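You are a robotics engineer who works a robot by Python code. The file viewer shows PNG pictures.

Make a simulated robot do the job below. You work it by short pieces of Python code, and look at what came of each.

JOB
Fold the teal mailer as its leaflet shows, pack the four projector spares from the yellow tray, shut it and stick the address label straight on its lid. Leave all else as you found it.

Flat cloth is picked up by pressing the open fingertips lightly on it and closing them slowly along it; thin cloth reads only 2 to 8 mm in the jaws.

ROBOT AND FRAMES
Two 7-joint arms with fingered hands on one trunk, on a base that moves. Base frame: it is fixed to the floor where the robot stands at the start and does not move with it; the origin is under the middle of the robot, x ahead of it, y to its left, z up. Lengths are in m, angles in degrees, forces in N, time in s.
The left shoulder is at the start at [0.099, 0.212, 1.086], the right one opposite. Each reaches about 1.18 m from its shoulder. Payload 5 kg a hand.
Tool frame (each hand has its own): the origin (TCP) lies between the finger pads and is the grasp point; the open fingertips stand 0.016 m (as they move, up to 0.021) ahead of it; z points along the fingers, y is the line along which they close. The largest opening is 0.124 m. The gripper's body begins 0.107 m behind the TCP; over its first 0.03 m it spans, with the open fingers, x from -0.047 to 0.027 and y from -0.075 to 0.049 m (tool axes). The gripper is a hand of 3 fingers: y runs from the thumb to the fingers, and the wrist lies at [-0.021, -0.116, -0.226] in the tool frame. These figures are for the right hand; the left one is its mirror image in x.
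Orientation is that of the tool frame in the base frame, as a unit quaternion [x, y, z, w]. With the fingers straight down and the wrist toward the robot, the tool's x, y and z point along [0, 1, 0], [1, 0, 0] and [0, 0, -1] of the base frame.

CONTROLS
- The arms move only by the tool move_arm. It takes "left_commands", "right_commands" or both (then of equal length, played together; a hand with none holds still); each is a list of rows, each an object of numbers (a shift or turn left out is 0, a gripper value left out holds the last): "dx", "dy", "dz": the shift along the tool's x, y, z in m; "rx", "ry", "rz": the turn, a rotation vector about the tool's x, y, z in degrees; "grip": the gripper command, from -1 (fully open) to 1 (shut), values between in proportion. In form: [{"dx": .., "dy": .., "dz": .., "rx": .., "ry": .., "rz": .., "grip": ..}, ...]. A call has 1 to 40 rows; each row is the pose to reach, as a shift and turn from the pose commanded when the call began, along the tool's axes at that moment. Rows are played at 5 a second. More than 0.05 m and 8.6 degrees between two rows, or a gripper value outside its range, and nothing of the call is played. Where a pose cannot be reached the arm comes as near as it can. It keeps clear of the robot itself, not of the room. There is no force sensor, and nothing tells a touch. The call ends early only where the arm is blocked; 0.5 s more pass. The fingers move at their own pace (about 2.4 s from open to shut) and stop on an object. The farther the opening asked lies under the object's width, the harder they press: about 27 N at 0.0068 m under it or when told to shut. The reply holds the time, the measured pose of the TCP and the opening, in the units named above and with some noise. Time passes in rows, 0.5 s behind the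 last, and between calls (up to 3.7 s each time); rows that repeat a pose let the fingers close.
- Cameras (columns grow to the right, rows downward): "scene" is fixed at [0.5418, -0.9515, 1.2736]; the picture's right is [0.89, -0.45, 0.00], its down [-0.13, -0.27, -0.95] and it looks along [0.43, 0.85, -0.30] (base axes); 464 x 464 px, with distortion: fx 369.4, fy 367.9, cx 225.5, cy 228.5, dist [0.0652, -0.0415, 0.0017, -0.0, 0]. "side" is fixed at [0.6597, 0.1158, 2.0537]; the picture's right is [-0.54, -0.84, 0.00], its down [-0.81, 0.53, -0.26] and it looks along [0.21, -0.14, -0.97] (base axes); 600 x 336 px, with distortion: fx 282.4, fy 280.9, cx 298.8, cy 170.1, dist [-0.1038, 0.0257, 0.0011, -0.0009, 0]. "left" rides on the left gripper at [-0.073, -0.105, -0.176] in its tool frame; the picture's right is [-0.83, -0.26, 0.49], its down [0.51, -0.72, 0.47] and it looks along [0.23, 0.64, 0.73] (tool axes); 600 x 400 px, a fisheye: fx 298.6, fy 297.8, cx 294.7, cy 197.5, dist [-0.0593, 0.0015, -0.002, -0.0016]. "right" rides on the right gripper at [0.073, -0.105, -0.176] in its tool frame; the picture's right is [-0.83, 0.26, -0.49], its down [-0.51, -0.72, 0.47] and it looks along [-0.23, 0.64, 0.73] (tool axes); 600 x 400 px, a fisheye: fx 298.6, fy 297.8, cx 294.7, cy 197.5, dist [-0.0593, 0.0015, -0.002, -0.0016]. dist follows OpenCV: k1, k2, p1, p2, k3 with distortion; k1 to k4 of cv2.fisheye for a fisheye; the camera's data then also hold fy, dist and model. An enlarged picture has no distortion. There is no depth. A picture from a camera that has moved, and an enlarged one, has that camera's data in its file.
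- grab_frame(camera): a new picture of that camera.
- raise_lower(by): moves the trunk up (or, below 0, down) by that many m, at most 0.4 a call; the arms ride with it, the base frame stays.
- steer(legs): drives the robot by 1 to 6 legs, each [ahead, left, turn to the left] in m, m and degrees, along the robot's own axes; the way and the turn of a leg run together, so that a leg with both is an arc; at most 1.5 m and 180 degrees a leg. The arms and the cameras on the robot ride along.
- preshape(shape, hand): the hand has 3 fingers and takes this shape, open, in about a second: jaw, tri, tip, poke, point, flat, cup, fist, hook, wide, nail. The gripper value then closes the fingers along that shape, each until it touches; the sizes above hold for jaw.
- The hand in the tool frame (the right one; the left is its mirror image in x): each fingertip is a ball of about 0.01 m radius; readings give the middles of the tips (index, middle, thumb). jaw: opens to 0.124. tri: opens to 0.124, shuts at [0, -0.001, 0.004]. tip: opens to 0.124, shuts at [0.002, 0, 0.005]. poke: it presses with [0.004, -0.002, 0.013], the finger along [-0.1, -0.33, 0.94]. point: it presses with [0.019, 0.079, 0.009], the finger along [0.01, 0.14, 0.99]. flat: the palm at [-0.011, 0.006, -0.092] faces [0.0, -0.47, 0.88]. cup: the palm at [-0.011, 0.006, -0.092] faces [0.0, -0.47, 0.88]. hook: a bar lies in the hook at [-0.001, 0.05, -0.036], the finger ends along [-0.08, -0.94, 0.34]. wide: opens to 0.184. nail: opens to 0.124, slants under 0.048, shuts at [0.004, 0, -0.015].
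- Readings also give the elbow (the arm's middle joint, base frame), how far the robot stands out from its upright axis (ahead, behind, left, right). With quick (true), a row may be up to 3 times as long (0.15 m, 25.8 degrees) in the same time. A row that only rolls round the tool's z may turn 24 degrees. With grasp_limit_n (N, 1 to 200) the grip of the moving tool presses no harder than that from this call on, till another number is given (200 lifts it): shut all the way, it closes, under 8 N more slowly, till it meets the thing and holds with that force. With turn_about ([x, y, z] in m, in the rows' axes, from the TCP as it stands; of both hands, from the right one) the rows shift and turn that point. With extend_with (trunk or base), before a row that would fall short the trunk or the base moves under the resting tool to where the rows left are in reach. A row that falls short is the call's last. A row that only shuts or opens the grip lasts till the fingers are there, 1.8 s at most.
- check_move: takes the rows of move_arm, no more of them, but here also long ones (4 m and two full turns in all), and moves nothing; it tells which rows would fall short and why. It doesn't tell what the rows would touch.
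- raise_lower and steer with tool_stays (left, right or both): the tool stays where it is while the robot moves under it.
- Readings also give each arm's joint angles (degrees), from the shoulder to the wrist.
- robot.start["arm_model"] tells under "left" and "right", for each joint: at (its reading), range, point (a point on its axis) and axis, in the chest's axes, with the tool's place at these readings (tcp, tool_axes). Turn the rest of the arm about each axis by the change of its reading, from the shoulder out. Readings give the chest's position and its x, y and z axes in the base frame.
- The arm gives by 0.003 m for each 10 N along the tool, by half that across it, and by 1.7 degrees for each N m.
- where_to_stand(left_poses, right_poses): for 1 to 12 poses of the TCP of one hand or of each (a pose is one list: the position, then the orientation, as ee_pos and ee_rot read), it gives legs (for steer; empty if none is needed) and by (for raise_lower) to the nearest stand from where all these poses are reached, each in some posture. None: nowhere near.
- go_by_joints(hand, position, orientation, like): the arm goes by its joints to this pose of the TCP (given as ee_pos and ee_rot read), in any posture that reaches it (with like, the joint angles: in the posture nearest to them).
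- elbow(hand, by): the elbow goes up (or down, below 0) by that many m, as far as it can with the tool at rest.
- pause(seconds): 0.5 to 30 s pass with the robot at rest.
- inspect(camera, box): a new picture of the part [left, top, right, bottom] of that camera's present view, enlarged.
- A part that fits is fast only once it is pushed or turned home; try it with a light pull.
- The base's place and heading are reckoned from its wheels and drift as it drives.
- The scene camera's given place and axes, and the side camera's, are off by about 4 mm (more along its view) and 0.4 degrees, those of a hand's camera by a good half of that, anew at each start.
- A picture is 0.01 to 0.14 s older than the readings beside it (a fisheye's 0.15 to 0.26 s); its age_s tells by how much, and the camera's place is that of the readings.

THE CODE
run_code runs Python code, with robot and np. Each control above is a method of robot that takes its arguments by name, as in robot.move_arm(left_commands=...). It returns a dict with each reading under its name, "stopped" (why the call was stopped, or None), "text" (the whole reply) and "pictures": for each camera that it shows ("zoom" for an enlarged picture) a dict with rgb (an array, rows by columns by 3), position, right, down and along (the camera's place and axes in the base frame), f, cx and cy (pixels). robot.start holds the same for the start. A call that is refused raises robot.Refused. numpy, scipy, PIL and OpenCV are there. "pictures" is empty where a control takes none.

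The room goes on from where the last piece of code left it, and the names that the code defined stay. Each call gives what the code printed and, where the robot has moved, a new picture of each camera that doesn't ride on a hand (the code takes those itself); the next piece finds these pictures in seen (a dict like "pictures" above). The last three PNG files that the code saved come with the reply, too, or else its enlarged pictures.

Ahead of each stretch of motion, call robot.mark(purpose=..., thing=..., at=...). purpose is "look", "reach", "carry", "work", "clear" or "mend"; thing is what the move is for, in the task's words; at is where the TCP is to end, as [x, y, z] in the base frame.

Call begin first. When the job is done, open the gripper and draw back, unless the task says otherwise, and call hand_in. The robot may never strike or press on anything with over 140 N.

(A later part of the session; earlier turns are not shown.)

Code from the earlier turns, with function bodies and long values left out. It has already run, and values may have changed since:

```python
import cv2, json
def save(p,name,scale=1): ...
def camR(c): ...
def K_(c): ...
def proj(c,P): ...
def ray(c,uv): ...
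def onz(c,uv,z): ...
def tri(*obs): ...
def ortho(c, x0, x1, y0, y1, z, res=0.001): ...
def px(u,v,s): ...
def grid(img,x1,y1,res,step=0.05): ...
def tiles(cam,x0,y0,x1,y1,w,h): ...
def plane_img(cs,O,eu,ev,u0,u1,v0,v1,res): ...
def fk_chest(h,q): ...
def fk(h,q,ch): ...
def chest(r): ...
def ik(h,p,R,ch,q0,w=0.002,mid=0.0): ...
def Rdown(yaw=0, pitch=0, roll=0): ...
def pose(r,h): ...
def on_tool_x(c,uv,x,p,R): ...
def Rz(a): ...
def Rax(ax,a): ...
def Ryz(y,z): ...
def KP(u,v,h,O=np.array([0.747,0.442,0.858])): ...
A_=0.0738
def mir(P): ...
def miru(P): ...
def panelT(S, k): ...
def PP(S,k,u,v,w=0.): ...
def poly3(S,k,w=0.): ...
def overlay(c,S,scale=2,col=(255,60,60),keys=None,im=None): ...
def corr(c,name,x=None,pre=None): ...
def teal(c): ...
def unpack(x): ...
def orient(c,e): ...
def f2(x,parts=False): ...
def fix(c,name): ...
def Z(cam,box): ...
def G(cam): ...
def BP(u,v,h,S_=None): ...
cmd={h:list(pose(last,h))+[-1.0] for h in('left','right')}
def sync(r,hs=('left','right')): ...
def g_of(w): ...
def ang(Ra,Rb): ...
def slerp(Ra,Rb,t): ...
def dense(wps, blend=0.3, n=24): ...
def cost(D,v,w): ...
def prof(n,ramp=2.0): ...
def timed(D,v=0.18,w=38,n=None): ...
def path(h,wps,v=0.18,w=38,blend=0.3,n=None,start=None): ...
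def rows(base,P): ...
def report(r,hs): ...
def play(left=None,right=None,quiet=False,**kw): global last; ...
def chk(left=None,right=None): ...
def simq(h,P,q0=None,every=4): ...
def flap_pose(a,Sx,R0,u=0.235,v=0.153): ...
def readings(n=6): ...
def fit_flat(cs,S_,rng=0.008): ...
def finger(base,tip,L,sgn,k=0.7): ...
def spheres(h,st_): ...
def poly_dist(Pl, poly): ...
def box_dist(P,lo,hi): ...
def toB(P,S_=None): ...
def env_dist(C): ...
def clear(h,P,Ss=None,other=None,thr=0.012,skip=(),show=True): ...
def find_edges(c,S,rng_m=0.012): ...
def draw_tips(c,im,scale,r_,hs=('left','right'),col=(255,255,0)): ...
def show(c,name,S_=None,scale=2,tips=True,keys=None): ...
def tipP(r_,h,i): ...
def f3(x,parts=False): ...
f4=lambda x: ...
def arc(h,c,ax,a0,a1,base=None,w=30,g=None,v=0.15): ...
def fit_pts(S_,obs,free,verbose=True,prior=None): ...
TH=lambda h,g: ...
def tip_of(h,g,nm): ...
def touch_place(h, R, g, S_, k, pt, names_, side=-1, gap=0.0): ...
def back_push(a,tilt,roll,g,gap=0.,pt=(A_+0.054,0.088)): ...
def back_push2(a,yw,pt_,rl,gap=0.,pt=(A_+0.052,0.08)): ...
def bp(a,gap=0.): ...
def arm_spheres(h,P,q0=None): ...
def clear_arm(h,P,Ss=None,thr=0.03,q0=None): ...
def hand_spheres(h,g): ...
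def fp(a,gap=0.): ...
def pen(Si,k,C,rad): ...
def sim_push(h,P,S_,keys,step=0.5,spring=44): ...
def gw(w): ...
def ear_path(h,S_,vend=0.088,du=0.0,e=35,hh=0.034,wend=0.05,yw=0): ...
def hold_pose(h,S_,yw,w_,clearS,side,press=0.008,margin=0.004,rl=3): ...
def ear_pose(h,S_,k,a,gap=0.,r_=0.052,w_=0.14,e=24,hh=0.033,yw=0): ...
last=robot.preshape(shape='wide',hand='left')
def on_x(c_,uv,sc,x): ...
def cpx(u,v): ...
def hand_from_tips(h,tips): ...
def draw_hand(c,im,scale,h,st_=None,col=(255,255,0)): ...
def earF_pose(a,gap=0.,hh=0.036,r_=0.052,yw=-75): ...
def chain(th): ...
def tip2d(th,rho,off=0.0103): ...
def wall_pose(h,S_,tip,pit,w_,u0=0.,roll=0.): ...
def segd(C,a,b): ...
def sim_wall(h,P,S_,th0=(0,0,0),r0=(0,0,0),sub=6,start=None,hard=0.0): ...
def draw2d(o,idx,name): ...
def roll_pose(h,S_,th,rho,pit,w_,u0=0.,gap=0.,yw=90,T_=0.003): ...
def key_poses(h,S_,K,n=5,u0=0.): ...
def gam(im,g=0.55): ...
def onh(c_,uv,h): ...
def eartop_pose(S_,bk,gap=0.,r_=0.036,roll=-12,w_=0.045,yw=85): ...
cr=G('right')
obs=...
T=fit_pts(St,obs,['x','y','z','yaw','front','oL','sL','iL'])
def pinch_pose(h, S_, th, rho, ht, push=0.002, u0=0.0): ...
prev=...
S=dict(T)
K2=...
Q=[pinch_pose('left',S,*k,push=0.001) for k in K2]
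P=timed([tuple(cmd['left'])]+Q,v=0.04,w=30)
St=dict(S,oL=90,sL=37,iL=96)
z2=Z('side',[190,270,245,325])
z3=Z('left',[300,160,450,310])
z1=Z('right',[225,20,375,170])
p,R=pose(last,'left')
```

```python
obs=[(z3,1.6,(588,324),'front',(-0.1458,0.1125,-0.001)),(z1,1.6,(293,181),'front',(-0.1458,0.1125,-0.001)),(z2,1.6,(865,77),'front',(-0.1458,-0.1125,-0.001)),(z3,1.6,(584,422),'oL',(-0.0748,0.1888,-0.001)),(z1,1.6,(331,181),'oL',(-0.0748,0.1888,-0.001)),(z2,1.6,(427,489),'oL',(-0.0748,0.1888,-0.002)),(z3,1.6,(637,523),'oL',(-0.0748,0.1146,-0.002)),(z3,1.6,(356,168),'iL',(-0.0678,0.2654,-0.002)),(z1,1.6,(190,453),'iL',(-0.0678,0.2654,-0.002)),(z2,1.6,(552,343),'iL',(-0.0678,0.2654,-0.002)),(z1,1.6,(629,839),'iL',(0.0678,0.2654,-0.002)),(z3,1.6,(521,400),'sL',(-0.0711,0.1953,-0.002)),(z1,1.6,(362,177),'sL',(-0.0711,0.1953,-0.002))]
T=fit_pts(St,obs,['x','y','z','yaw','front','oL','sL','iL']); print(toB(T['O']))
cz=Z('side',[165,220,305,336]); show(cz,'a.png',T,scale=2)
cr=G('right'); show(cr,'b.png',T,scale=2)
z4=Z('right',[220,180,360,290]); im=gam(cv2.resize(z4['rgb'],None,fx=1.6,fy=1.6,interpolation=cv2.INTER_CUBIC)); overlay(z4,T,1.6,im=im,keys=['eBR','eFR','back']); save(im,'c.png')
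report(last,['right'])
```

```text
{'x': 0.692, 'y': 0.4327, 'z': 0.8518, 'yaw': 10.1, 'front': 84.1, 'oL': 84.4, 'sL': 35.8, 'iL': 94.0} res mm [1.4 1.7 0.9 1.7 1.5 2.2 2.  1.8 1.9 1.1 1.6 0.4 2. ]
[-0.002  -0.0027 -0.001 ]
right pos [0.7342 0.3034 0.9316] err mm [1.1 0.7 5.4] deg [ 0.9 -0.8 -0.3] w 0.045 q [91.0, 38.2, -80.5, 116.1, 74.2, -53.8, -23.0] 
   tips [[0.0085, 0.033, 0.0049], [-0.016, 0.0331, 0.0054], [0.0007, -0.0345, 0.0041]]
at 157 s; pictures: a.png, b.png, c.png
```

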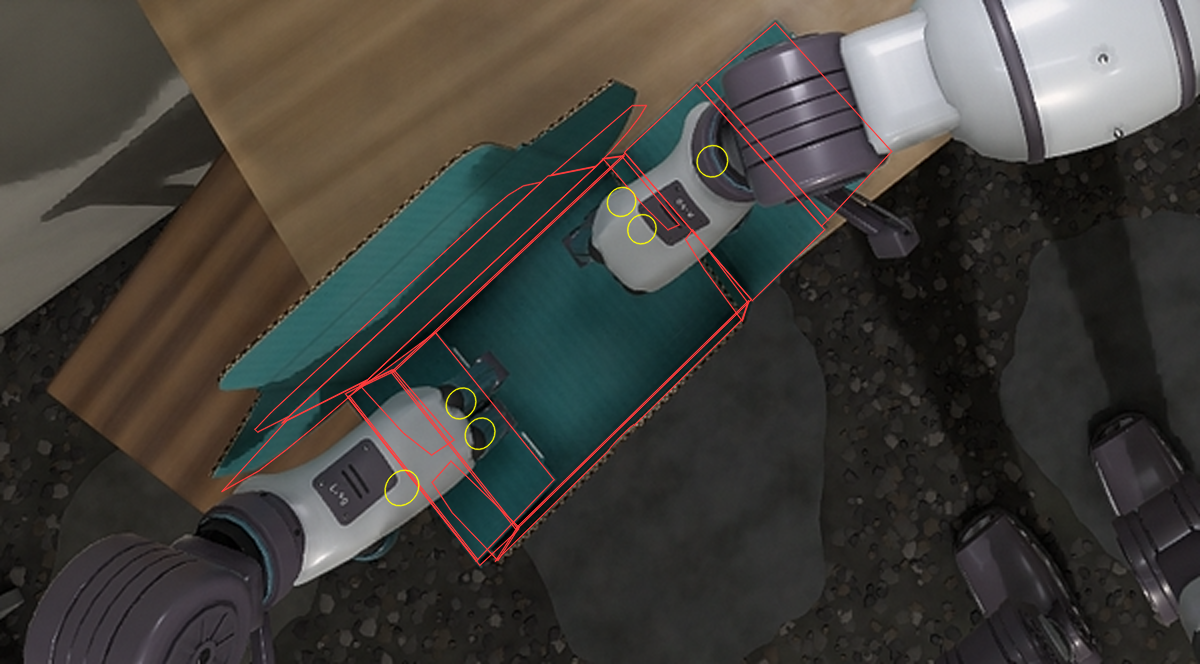

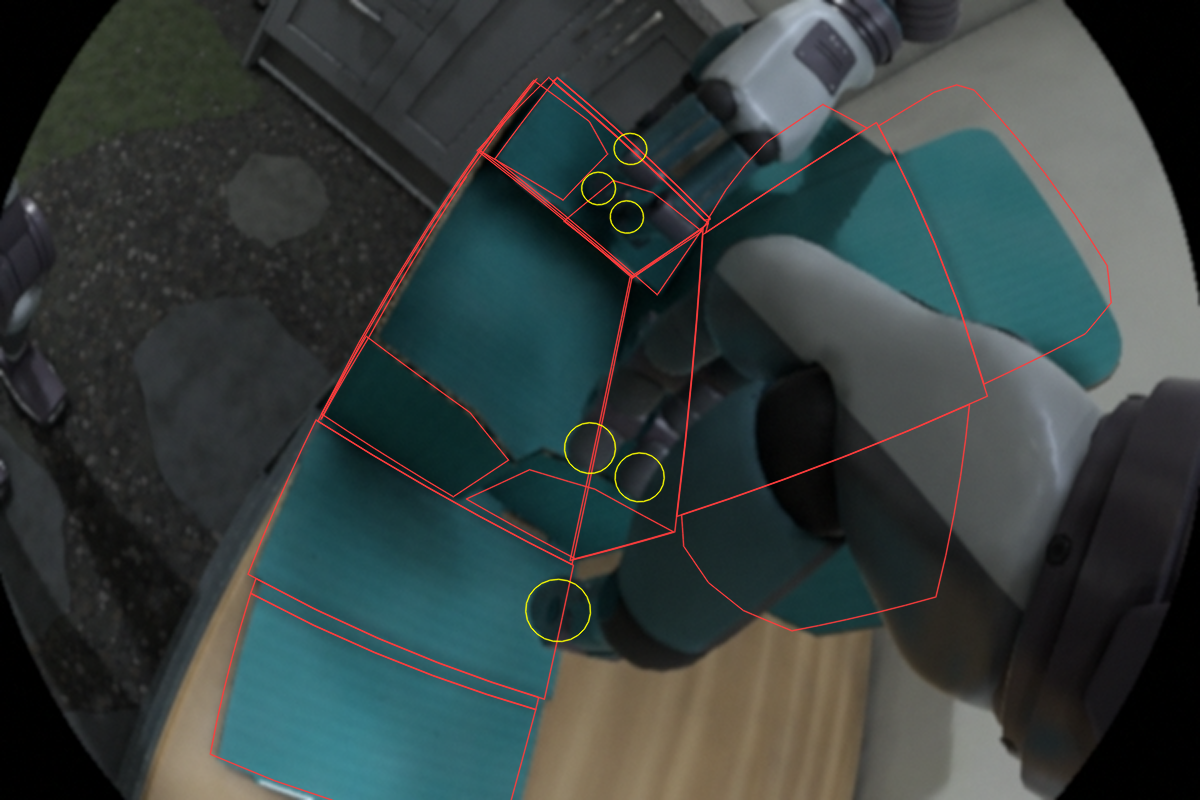

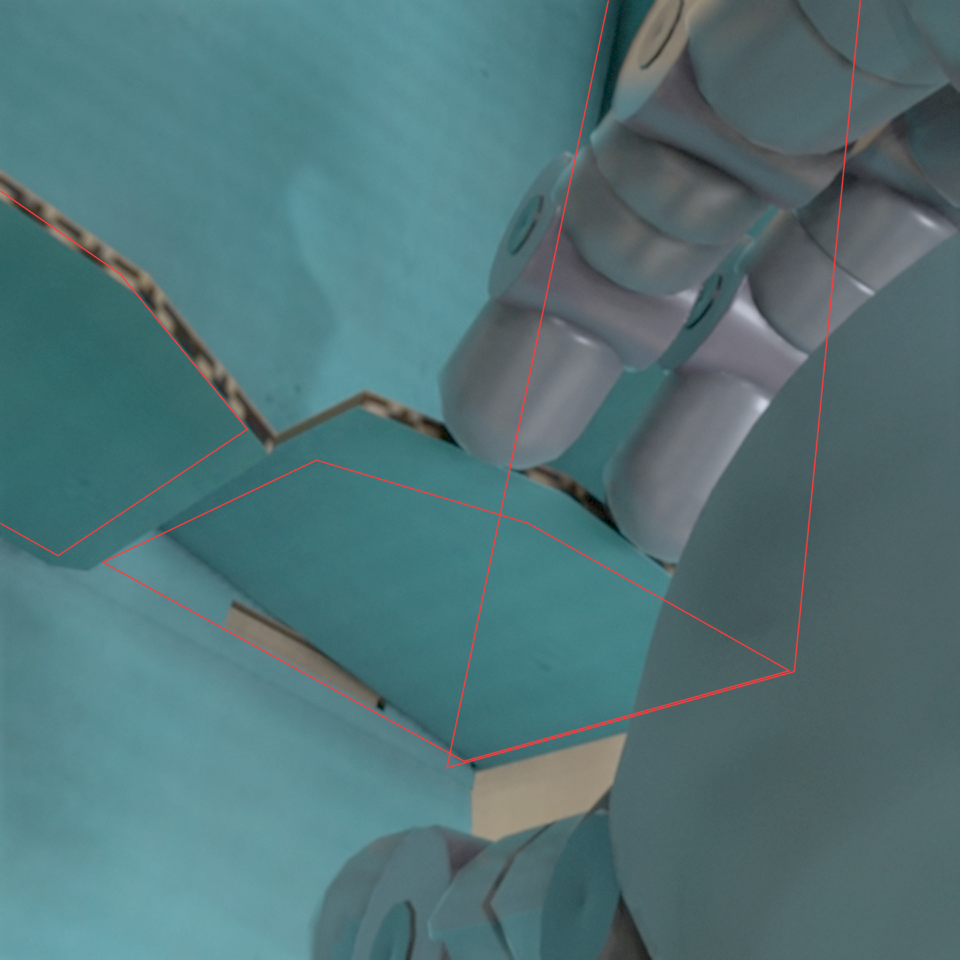

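```python
for i in range(3):
    r=robot.grab_frame(camera='left')
    if 'left_ee_pos' in r: report(r,['left'])
print(r['text'][:600])
for h_,k in (('front','eFL'),('back','eBL')):
    T2=dict(T,back=90,eBL=91,eFL=85); R_,t_=panelT(T2,'iL')
    print(k,[ (round(float(((PP(T2,k,s_*a_,b_,w_)-t_)@R_)[2])*1000,1)) for s_ in [(-1 if h_=='front' else 1)] for a_,b_ in ((0.1442,0.1125),(0.1435,0.122),(0.141,0.1574),(0.1283,0.1816)) for w_ in (0,)])
```

```text
taken
eFL [2.8, 3.0, 3.8, 13.4]
eBL [2.5, 3.0, 4.7, 15.0]
at 157 s; pictures: none, as the robot has not moved
```

```python
last=robot.pause(seconds=0.5); report(last,['left','right'])
p,R=pose(last,'left'); print([toB(p+R@np.array(t),T).round(4) for t in last['left_fingertips']], 'cmd w',(1-cmd['left'][2])/2*0.184)
z3=Z('left',[350,200,410,260]); z1=Z('right',[255,25,305,75])
for z_,n_ in ((z3,'b.png'),(z1,'c.png')):
    im=gam(cv2.resize(z_['rgb'],None,fx=1.4,fy=1.4,interpolation=cv2.INTER_CUBIC)); save(im,n_)
```

```text
left pos [0.6745 0.5291 0.9203] err mm [ 0.7 -0.9  4.5] deg [-1.2 -0.3 -0.2] w 0.0374 q [43.7, 59.4, -21.6, 120.3, 85.3, -82.8, -40.8] 
   tips [[-0.0086, 0.026, 0.0055], [0.0149, 0.0277, 0.0043], [-0.0002, -0.0335, 0.0043]]
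right pos [0.7347 0.3035 0.9316] err mm [1.6 0.8 5.4] deg [ 0.9 -1.  -0.4] w 0.0447 q [91.0, 38.2, -80.4, 116.1, 74.1, -53.8, -22.9] 
   tips [[0.0085, 0.033, 0.0049], [-0.0147, 0.0328, 0.0054], [0.0007, -0.0345, 0.0041]]
[array([-0.0093,  0.073 ,  0.0597]), array([0.0142, 0.0709, 0.0607]), array([-0.0002,  0.1318,  0.0684])] cmd w 0.035387431047109036
at 158 s; pictures: scene, side, b.png, c.png
```

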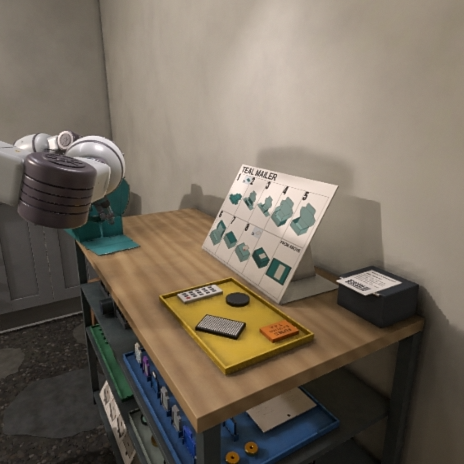

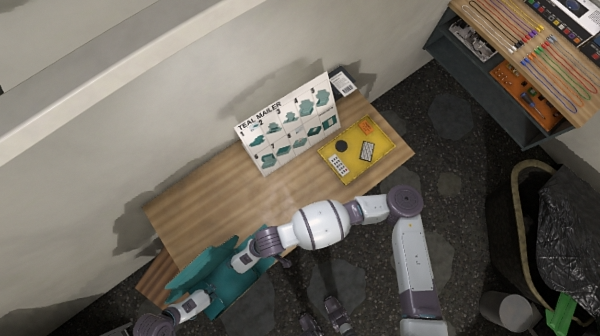

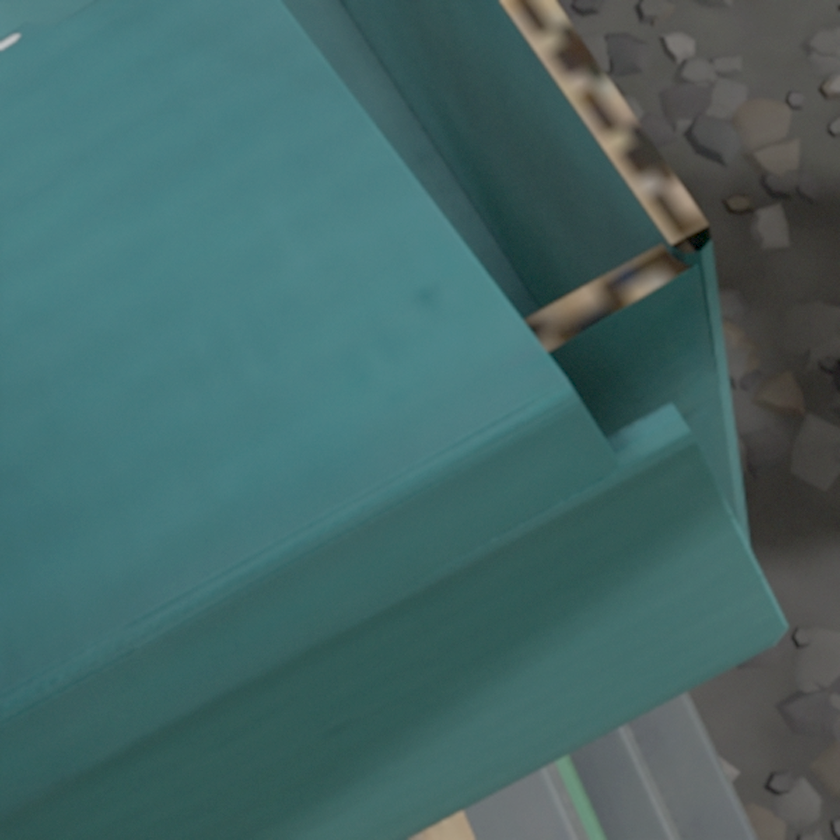

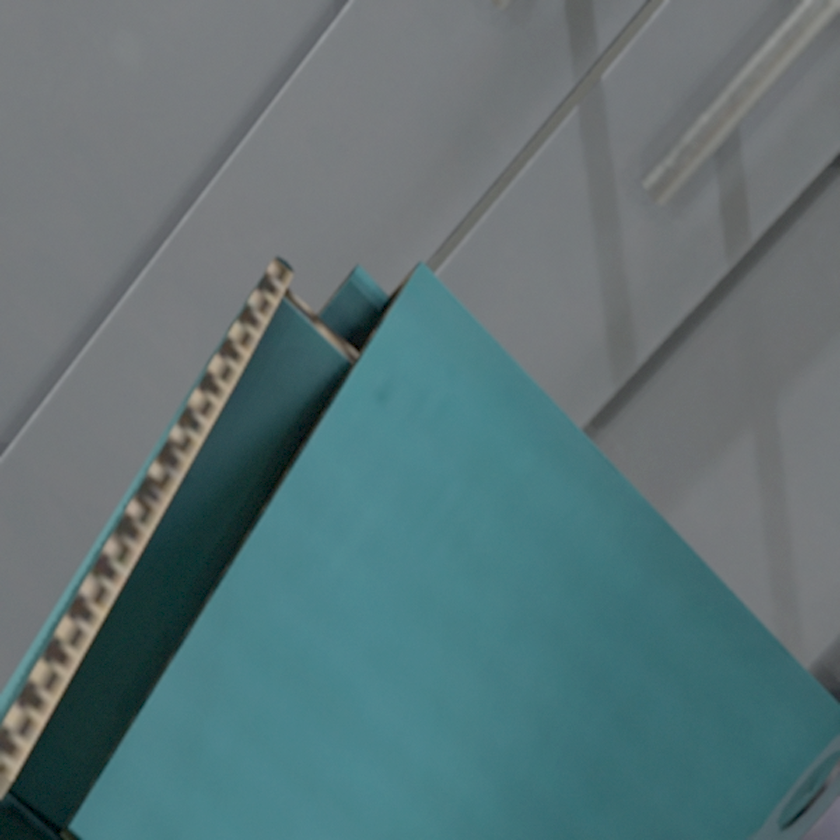

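```python
def edge_vh(obs_,u):
    # each obs: camera, two pixels on an edge that runs along u; returns (v,h) at this u
    A=[];b=[]
    for c_,a_,b_ in obs_:
        n=np.cross(ray(c_,px(*a_,1.4)),ray(c_,px(*b_,1.4))); n/=np.linalg.norm(n); nb=n@Rz(T['yaw']); o_=toB(c_['position'],T)
        A.append(nb[1:]); b.append(nb@o_-nb[0]*u)
    return np.linalg.solve(A,b)
print('ear top inner edge',edge_vh([(z3,(668,245),(527,318)),(z1,(283,298),(348,361))],-0.072))
print('ear top outer edge',edge_vh([(z3,(692,268),(552,352)),(z1,(290,290),(357,351))],-0.072))
print('hinge3 inner-panel side',edge_vh([(z3,(556,368),(0,680)),(z1,(423,263),(838,700))],-0.07))
for nm_,o_ in (('panel top corner',[(z3,px(563,378,1.4)),(z1,px(422,263,1.4))]),('outer top inner corner',[(z3,px(673,406,1.4)),(z1,px(352,277,1.4))]),('outer top outer corner',[(z3,px(688,432,1.4)),(z1,px(359,265,1.4))]),('wall top',[(z3,px(690,237,1.4)),(z1,px(281,262,1.4))])):
    P_,res=tri(*o_); print(nm_,toB(P_,T).round(4),(res*1000).round(1))
print(toB(z3['position'],T),toB(z1['position'],T))
```

```text
ear top inner edge [0.111  0.0705]
ear top outer edge [0.1136 0.0706]
hinge3 inner-panel side [0.118  0.0803]
panel top corner [-0.0704  0.1186  0.08  ] [0.8 0.8]
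outer top inner corner [-0.0746  0.1205  0.0727] [0.9 0.9]
outer top outer corner [-0.0746  0.1225  0.0733] [0.8 0.8]
wall top [-0.081   0.1122  0.0722] [0.6 0.6]
[-0.071   0.1803  0.2562] [-0.1016 -0.2262  0.2332]
at 158 s; pictures: none, as the robot has not moved
```

```python
S=dict(T); S['O']=np.array([T['O'][0],T['O'][1],0.8528])
q1=pinch_pose('left',S,(88,46,96),0.046,0.060,push=-0.001)
print(toB(cmd['left'][0]),toB(q1[0]),(1-q1[2])/2*0.184,ang(cmd['left'][1],q1[1]))
P=timed([tuple(cmd['left']),q1],v=0.012,w=20)
play(P,grasp_limit_n=25)
St=dict(S,oL=88,sL=46,iL=96)
z2=Z('side',[190,270,245,325]); z3=Z('left',[300,160,450,310]); z1=Z('right',[225,20,375,170])
show(z2,'a.png',St,scale=1.6,keys=['oL','sL','iL','front','back','base'],tips=False)
for z_,n_ in ((z3,'b.png'),(z1,'c.png')):
    im=gam(cv2.resize(z_['rgb'],None,fx=1.6,fy=1.6,interpolation=cv2.INTER_CUBIC)); overlay(z_,St,1.6,im=im,keys=['oL','sL','iL','front','back']); save(im,n_)
p,R=pose(last,'left'); print([toB(p+R@np.array(t)).round(4) for t in last['left_fingertips']])
```

```text
[-0.001  0.099  0.063] [-0.0037  0.0999  0.0583] 0.03249997907344389 2.0045321486030416
t 159.2 rows 4
left pos [0.6738 0.5307 0.9176] err mm [2.9 0.3 6.5] deg [-0.7 -0.6  0. ] w 0.0369 q [44.5, 59.3, -22.9, 121.1, 82.9, -83.8, -38.8] 
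   tips [[-0.0078, 0.0242, 0.0043], [0.0163, 0.0274, 0.0044], [0.001, -0.0296, 0.0029]]
[array([-0.0085,  0.0766,  0.0564]), array([0.0156, 0.0734, 0.056 ]), array([0.0002, 0.1294, 0.0669])]
at 159 s; pictures: scene, side, a.png, b.png, c.png
```

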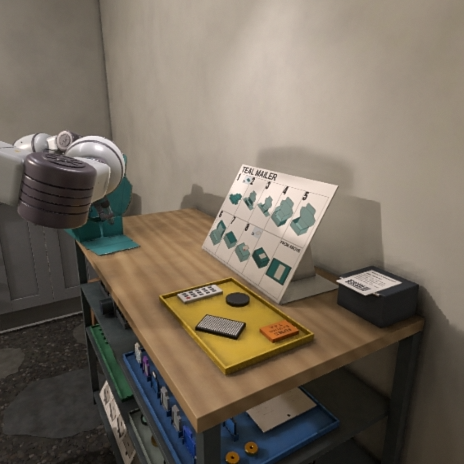

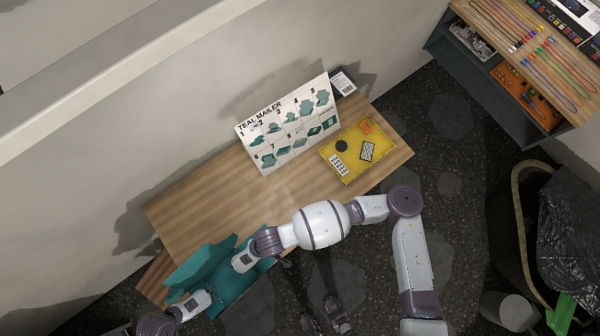

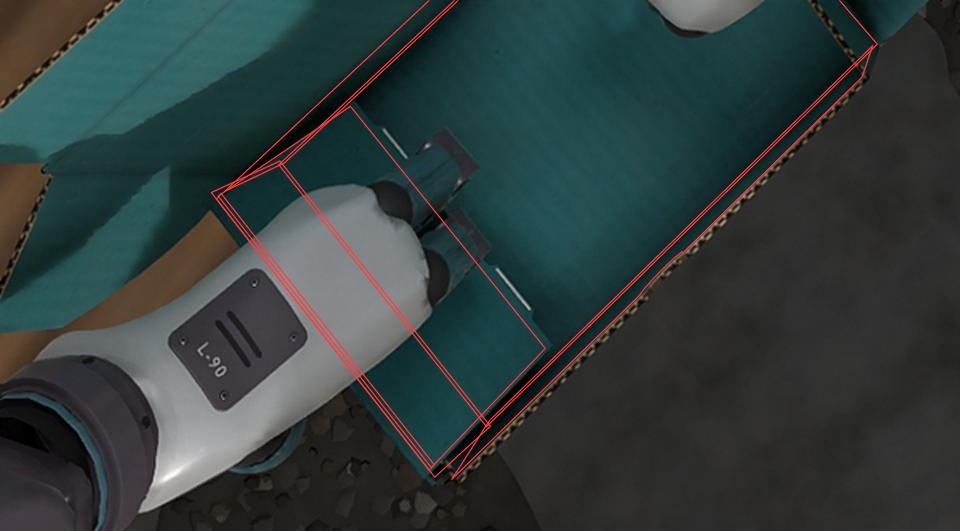

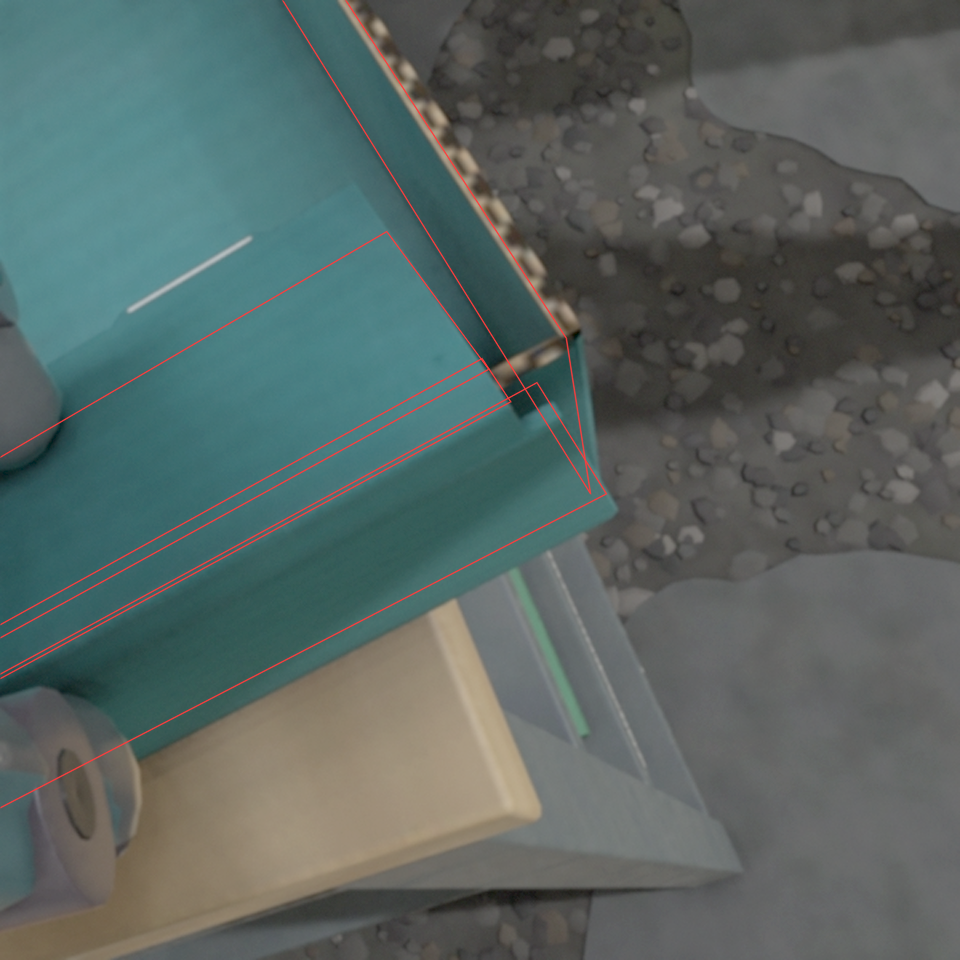

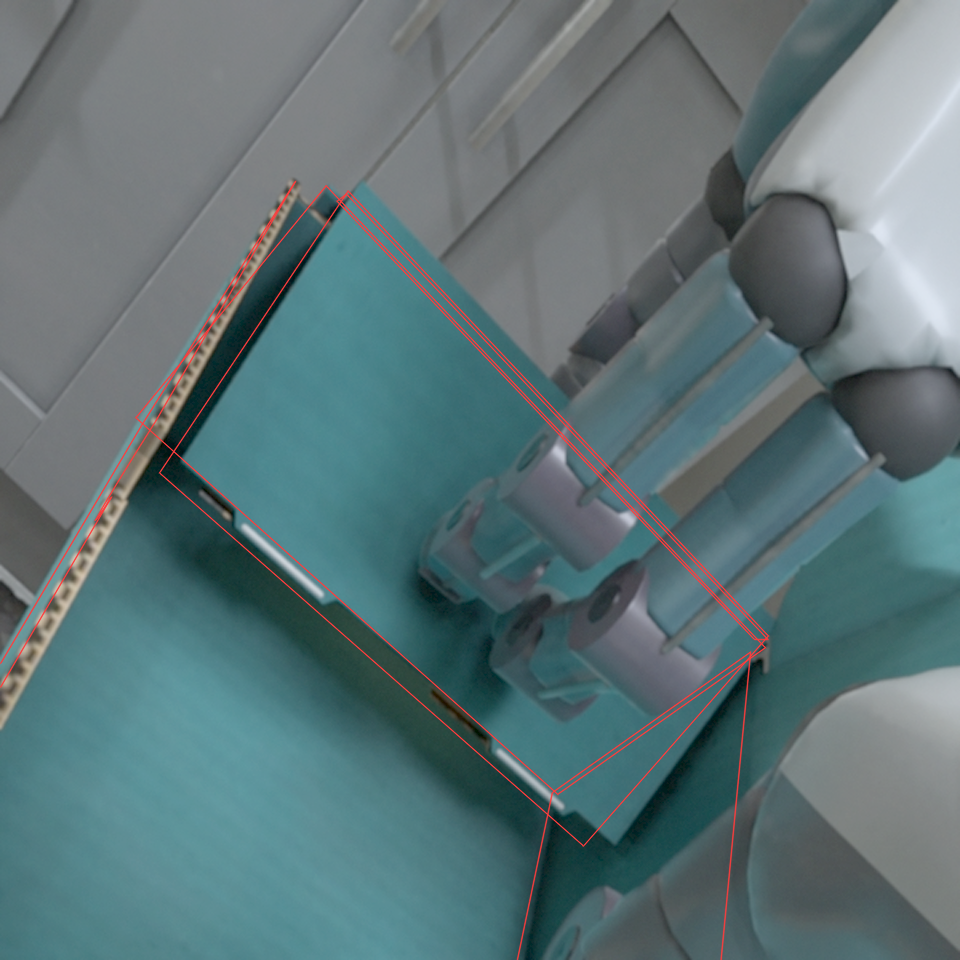

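```python
obs=[(z3,1.6,(572,331),'front',(-0.1458,0.1125,-0.001)),(z1,1.6,(294,184),'front',(-0.1458,0.1125,-0.001)),(z2,1.6,(865,77),'front',(-0.1458,-0.1125,-0.001)),(z3,1.6,(555,405),'oL',(-0.0748,0.1888,-0.001)),(z1,1.6,(329,185),'oL',(-0.0748,0.1888,-0.001)),(z2,1.6,(433,486),'oL',(-0.0748,0.1888,-0.002)),(z3,1.6,(617,511),'oL',(-0.0748,0.1146,-0.002)),(z3,1.6,(352,182),'iL',(-0.0678,0.2654,-0.002)),(z1,1.6,(181,456),'iL',(-0.0678,0.2654,-0.002)),(z2,1.6,(551,347),'iL',(-0.0678,0.2654,-0.002)),(z1,1.6,(613,845),'iL',(0.0678,0.2654,-0.002)),(z3,1.6,(500,391),'sL',(-0.0711,0.1953,-0.002)),(z1,1.6,(360,182),'sL',(-0.0711,0.1953,-0.002))]
T2=fit_pts(St,obs,['x','y','z','yaw','front','oL','sL','iL']); print(toB(T2['O']))
z5=Z('right',[320,95,370,145]); save(gam(cv2.resize(z5['rgb'],None,fx=1.4,fy=1.4,interpolation=cv2.INTER_CUBIC)),'a.png')
z6=Z('side',[195,275,215,295]); save(gam(cv2.resize(z6['rgb'],None,fx=2,fy=2,interpolation=cv2.INTER_CUBIC)),'b.png')
z7=Z('scene',[50,160,150,260]); save(gam(cv2.resize(z7['rgb'],None,fx=2,fy=2,interpolation=cv2.INTER_CUBIC),0.7),'c.png')
```

```text
{'x': 0.6918, 'y': 0.4322, 'z': 0.8522, 'yaw': 9.9, 'front': 84.6, 'oL': 86.5, 'sL': 25.4, 'iL': 108.6} res mm [0.9 0.6 0.8 0.7 0.7 3.1 1.3 0.7 0.8 2.1 0.9 0.6 1.4]
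[-0.0003 -0.0005 -0.0006]
at 161 s; pictures: a.png, b.png, c.png
```

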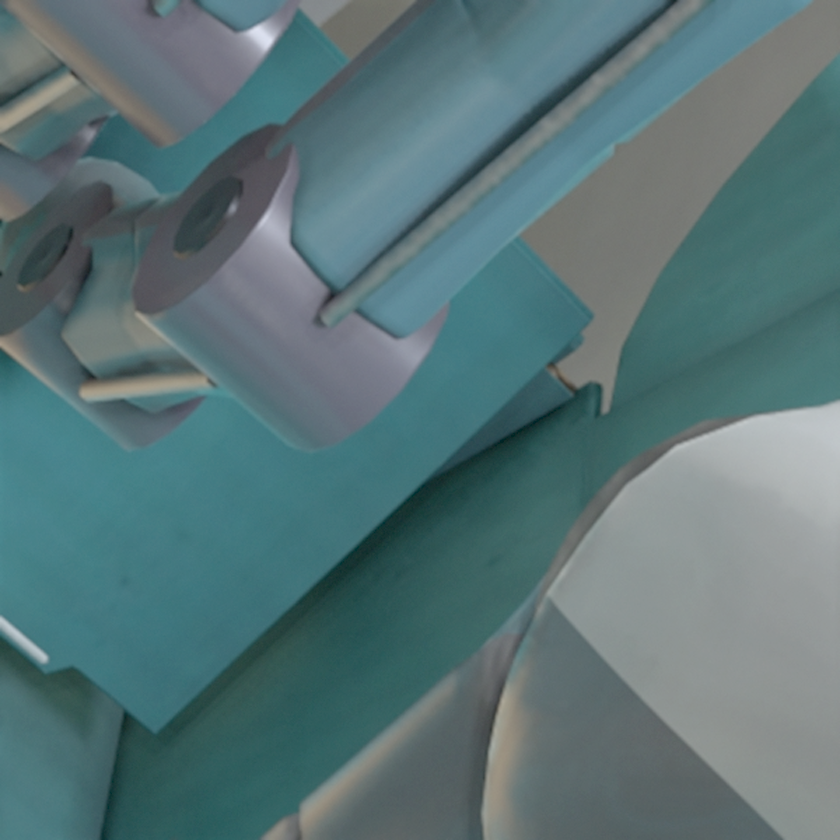

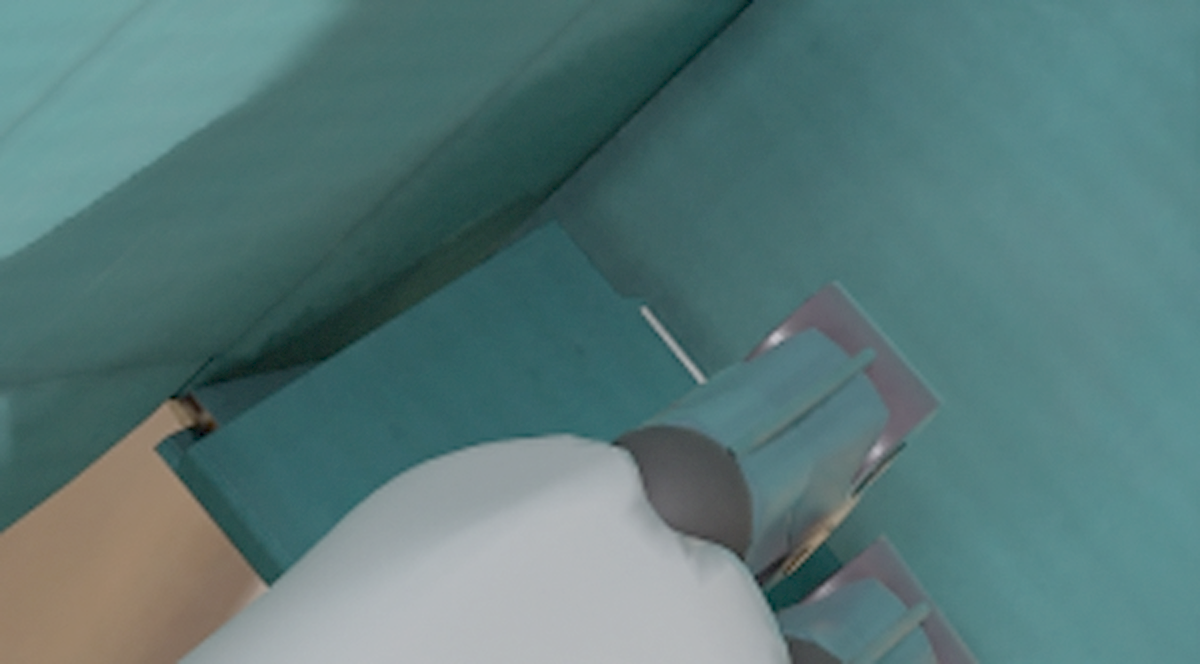

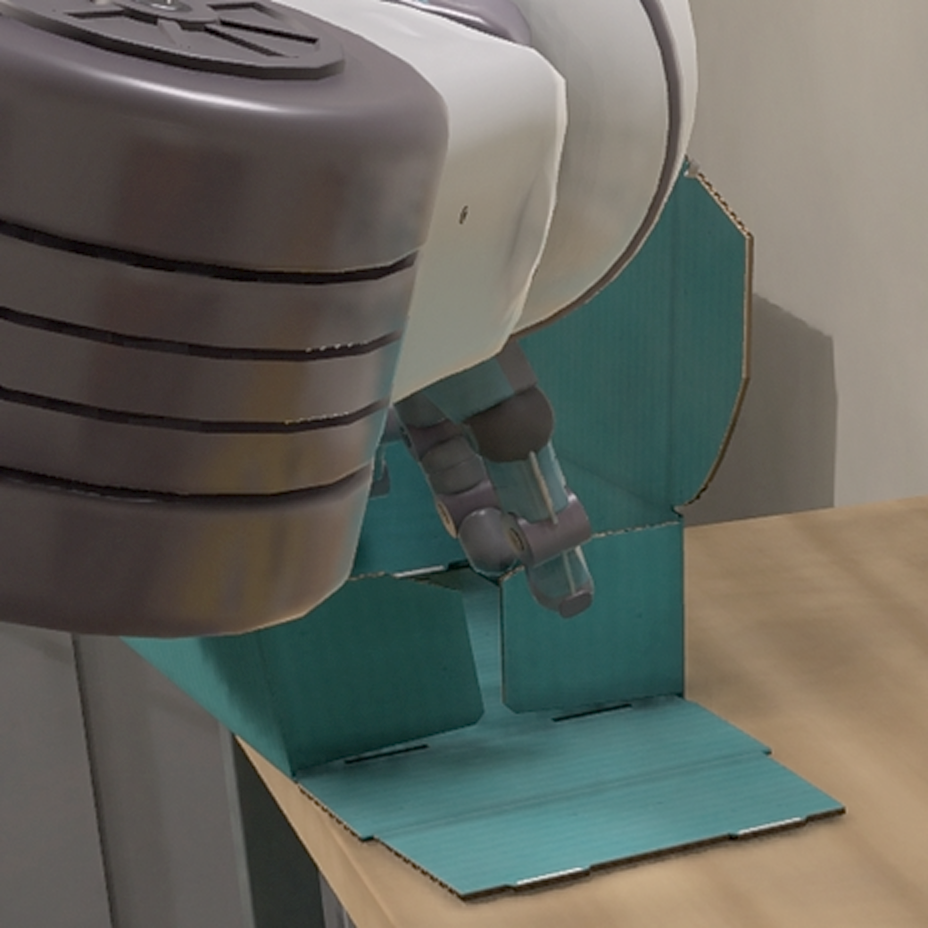

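```python
S=dict(T2); S['O']=np.array([T2['O'][0],T2['O'][1],0.8528]); S.update(back=84.,lid=-10.,eBR=91.,eFR=85.5)
def pinch_pose(h,S_,th,rho,ht,push=0.002,u0=0.):
    f_=tip2d(th,rho); a=np.radians(th[0]); t_=np.array([0.1146,-0.001])+(ht+0.001)*np.array([np.cos(a),np.sin(a)])+(0.0112-push)*np.array([np.sin(a),-np.cos(a)])
    d=t_-f_; s=np.linalg.norm(d); pit=np.degrees(np.arctan2(-d[1],d[0]))
    return wall_pose(h,S_,f_,pit-np.degrees(np.arctan2(-0.0013,s)),max(s-0.0202,0.0),u0)
qe=pinch_pose('left',S,(83,24,92),0.046,0.063,push=0.0,u0=0.001)
PLa=timed([tuple(cmd['left']),qe],v=0.03,w=25)
def eartopF_pose(S_,fr,gap=0.,r_=0.040,roll=-12,w_=0.045,yw=85):
    R=Rdown(S_['yaw']+yw,0,roll); g=gw(w_); C,rad,nm=hand_spheres('right',g); Si=dict(S_,front=fr)
    Pt=PP(Si,'eFR',-(A_+0.069+0.0093+gap),-(0.1125+r_),-0.001)
    return (Pt-R@C[nm.index('idxT')],R,g),Si
hv,_=eartopF_pose(S,84.5,gap=0.008)
r0=cmd['right']
PRa=[tuple(r0)]*(len(PLa)-1)+path('right',[(r0[0]+[0,0,0.022],None,None),(hv[0]+[0,0,0.006],hv[1],None),hv],v=0.08,blend=0.4)
print(len(PLa),len(PRa),toB(qe[0]),toB(hv[0]))
clear('right',PRa[len(PLa):],S,other=[qe],thr=0.008)
robot.mark(purpose='mend',thing='teal mailer: square the front wall so the inner panel passes its ear',at=[float(x) for x in PRa[-1][0]])
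play(PLa,PRa)
St=dict(S,oL=83,sL=24,iL=92)
cz=Z('side',[165,220,305,336]); show(cz,'a.png',St,scale=2)
cr=G('right'); show(cr,'b.png',St,scale=2)
z4=Z('right',[220,170,380,310]); im=gam(cv2.resize(z4['rgb'],None,fx=1.6,fy=1.6,interpolation=cv2.INTER_CUBIC)); overlay(z4,St,1.6,im=im,keys=['eBR','eFR','back','front']); save(im,'c.png')
```

```text
7 13 [-0.0028  0.1043  0.0713] [-0.0378 -0.1483  0.0949]
right 6 rows: 
t 164.3 rows 13
left pos [0.6725 0.536  0.9239] err mm [ 1.3  1.5 -0.2] deg [ 0.1 -0.  -0.2] w 0.0397 q [28.5, 60.3, -7.4, 116.1, 103.2, -71.1, -56.3] 
   tips [[-0.0086, 0.0291, 0.0048], [0.016, 0.0306, 0.0046], [-0.0004, -0.031, 0.0043]]
right pos [0.681  0.2801 0.9467] err mm [ 1.   0.5 -1. ] deg [ 0.2  0.1 -0. ] w 0.0454 q [91.4, 42.5, -80.4, 124.6, 73.5, -55.7, -18.7] 
   tips [[0.0085, 0.033, 0.0049], [-0.0164, 0.0323, 0.0048], [0.0, -0.0341, 0.0039]]
at 164 s; pictures: scene, side, a.png, b.png, c.png
```

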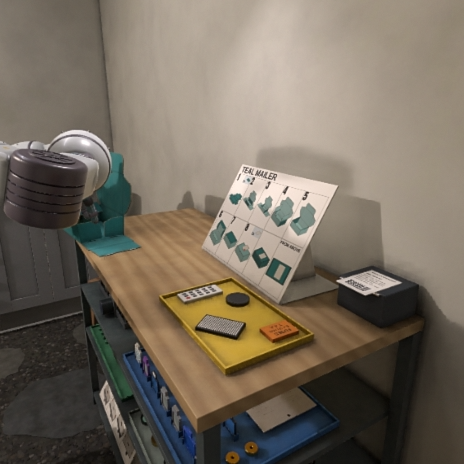

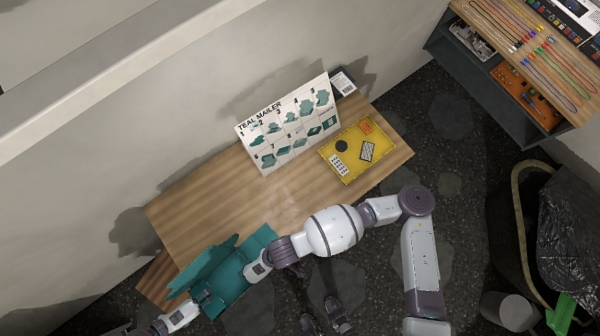

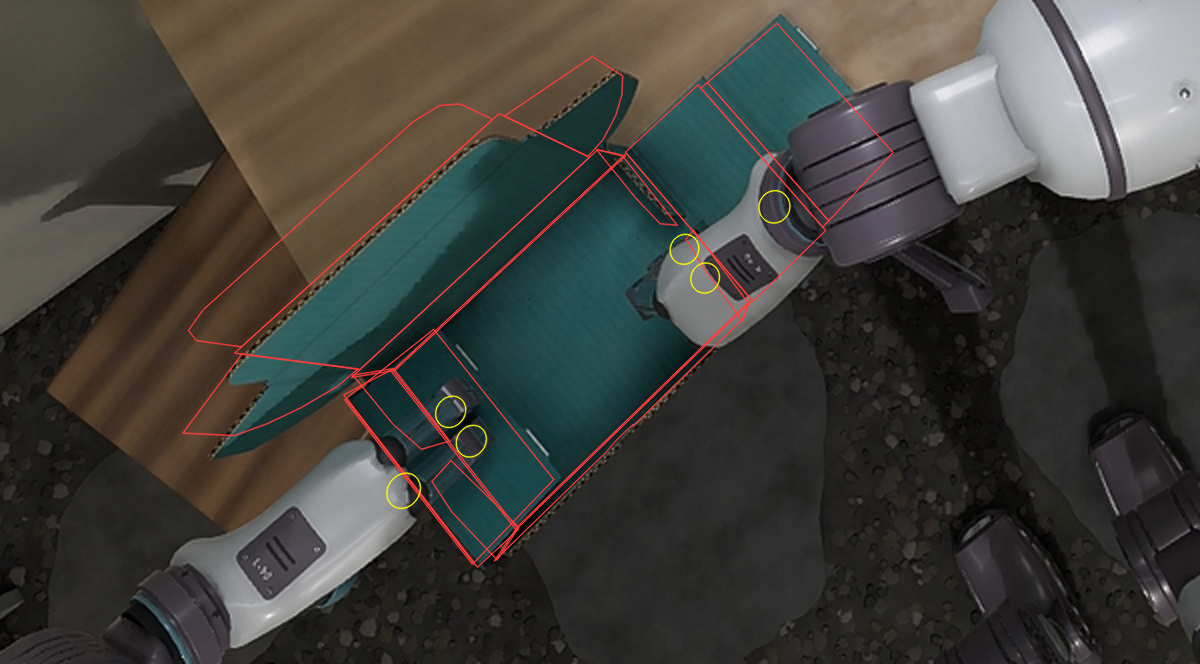

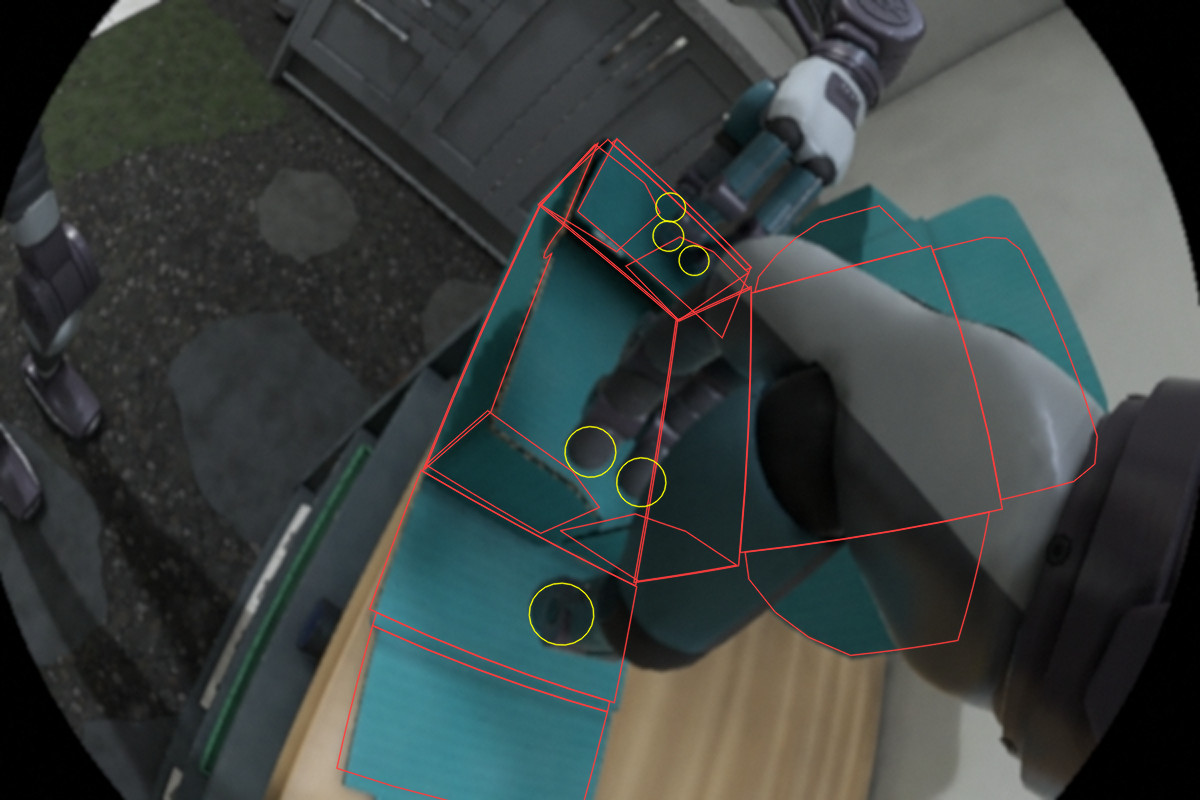

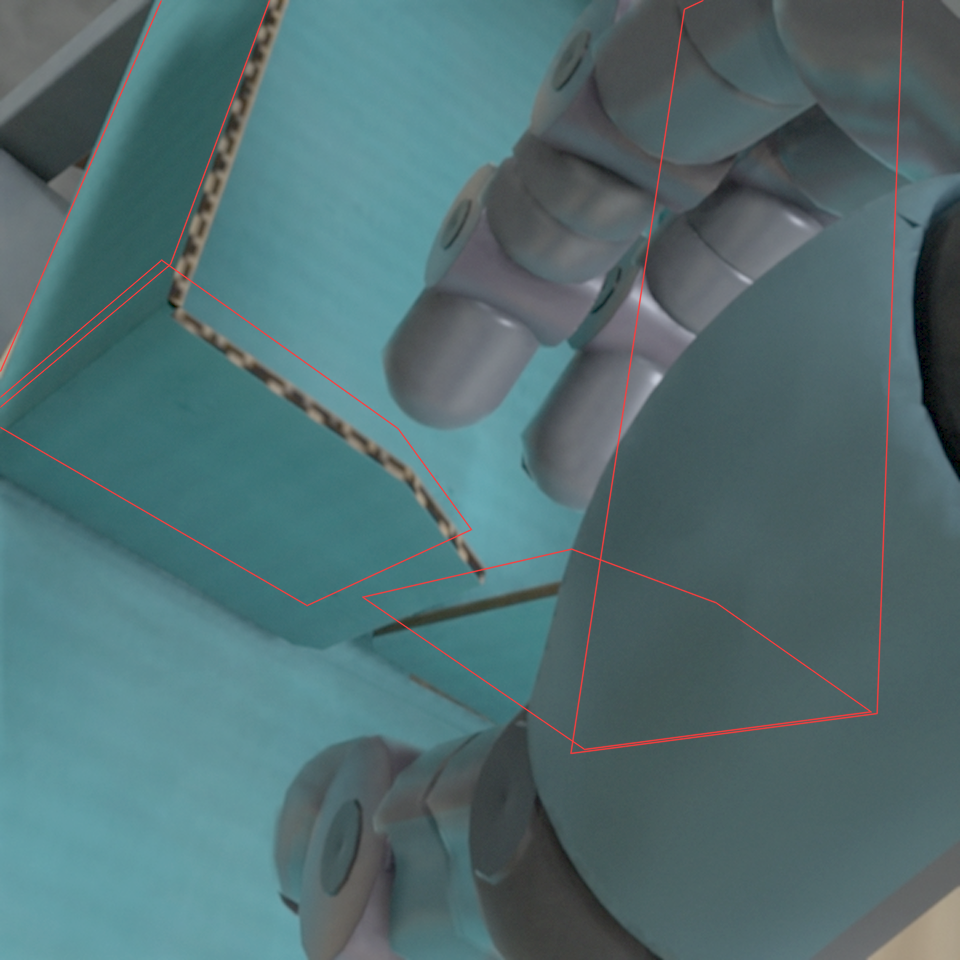

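```python
obs=[(z4,1.6,(176,305),'front',(-0.1458,-0.1125,-0.001)),(z4,1.6,(410,476),'eFR',(-0.141,-0.1574,-0.001)),(z4,1.6,(483,577),'eFR',(-0.1283,-0.1816,-0.001)),(z4,1.6,(374,635),'eBR',(0.0774,-0.1816,-0.001)),(cr,2,(617,710),'oR',(0.0748,-0.1888)),(cr,2,(343,785),'iR',(-0.0678,-0.2654)),(cz,2,(781,14),'iR',(0.0678,-0.2654)),(cz,2,(703,76),'oR',(0.0748,-0.1888)),(cz,2,(558,479),'iL',(-0.0678,0.2654,-0.002)),(cz,2,(345,398),'oL',(0.0748,0.1888,-0.002)),(cz,2,(475,567),'oL',(-0.0748,0.1888,-0.002)),(cz,2,(213,457),'fL',(0.2618,0.1675)),(cz,2,(618,71),'fR',(0.2618,-0.1675)),(cr,2,(870,185),'fL',(0.2618,0.1675)),(cz,2,(607,147),'back',(0.1461,-0.1125)),(cz,2,(662,214),'eBR',(0.1283,-0.1816)),(cz,2,(503,557),'front',(-0.1458,0.1125,-0.001))]
T=fit_pts(St,obs,['x','y','yaw','front','back','lid','eFR','eBR','oL','iL']); print(toB(T['O']))
im=gam(cv2.resize(z4['rgb'],None,fx=1.6,fy=1.6,interpolation=cv2.INTER_CUBIC)); overlay(z4,T,1.6,im=im,keys=['eBR','eFR','back','front']); save(im,'c.png'); show(cz,'a.png',T,scale=2)
```

```text
{'x': 0.6934, 'y': 0.4252, 'yaw': 10.6, 'front': 85.9, 'back': 83.2, 'lid': 2.8, 'eFR': 87.5, 'eBR': 92.0, 'oL': 78.4, 'iL': 101.4} res mm [2.3 1.5 1.9 1.8 2.1 1.5 1.3 1.4 2.4 1.8 3.1 1.7 1.1 1.7 6.8 1.  4.3]
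[ 0.0004 -0.0071  0.    ]
at 164 s; pictures: c.png, a.png
```

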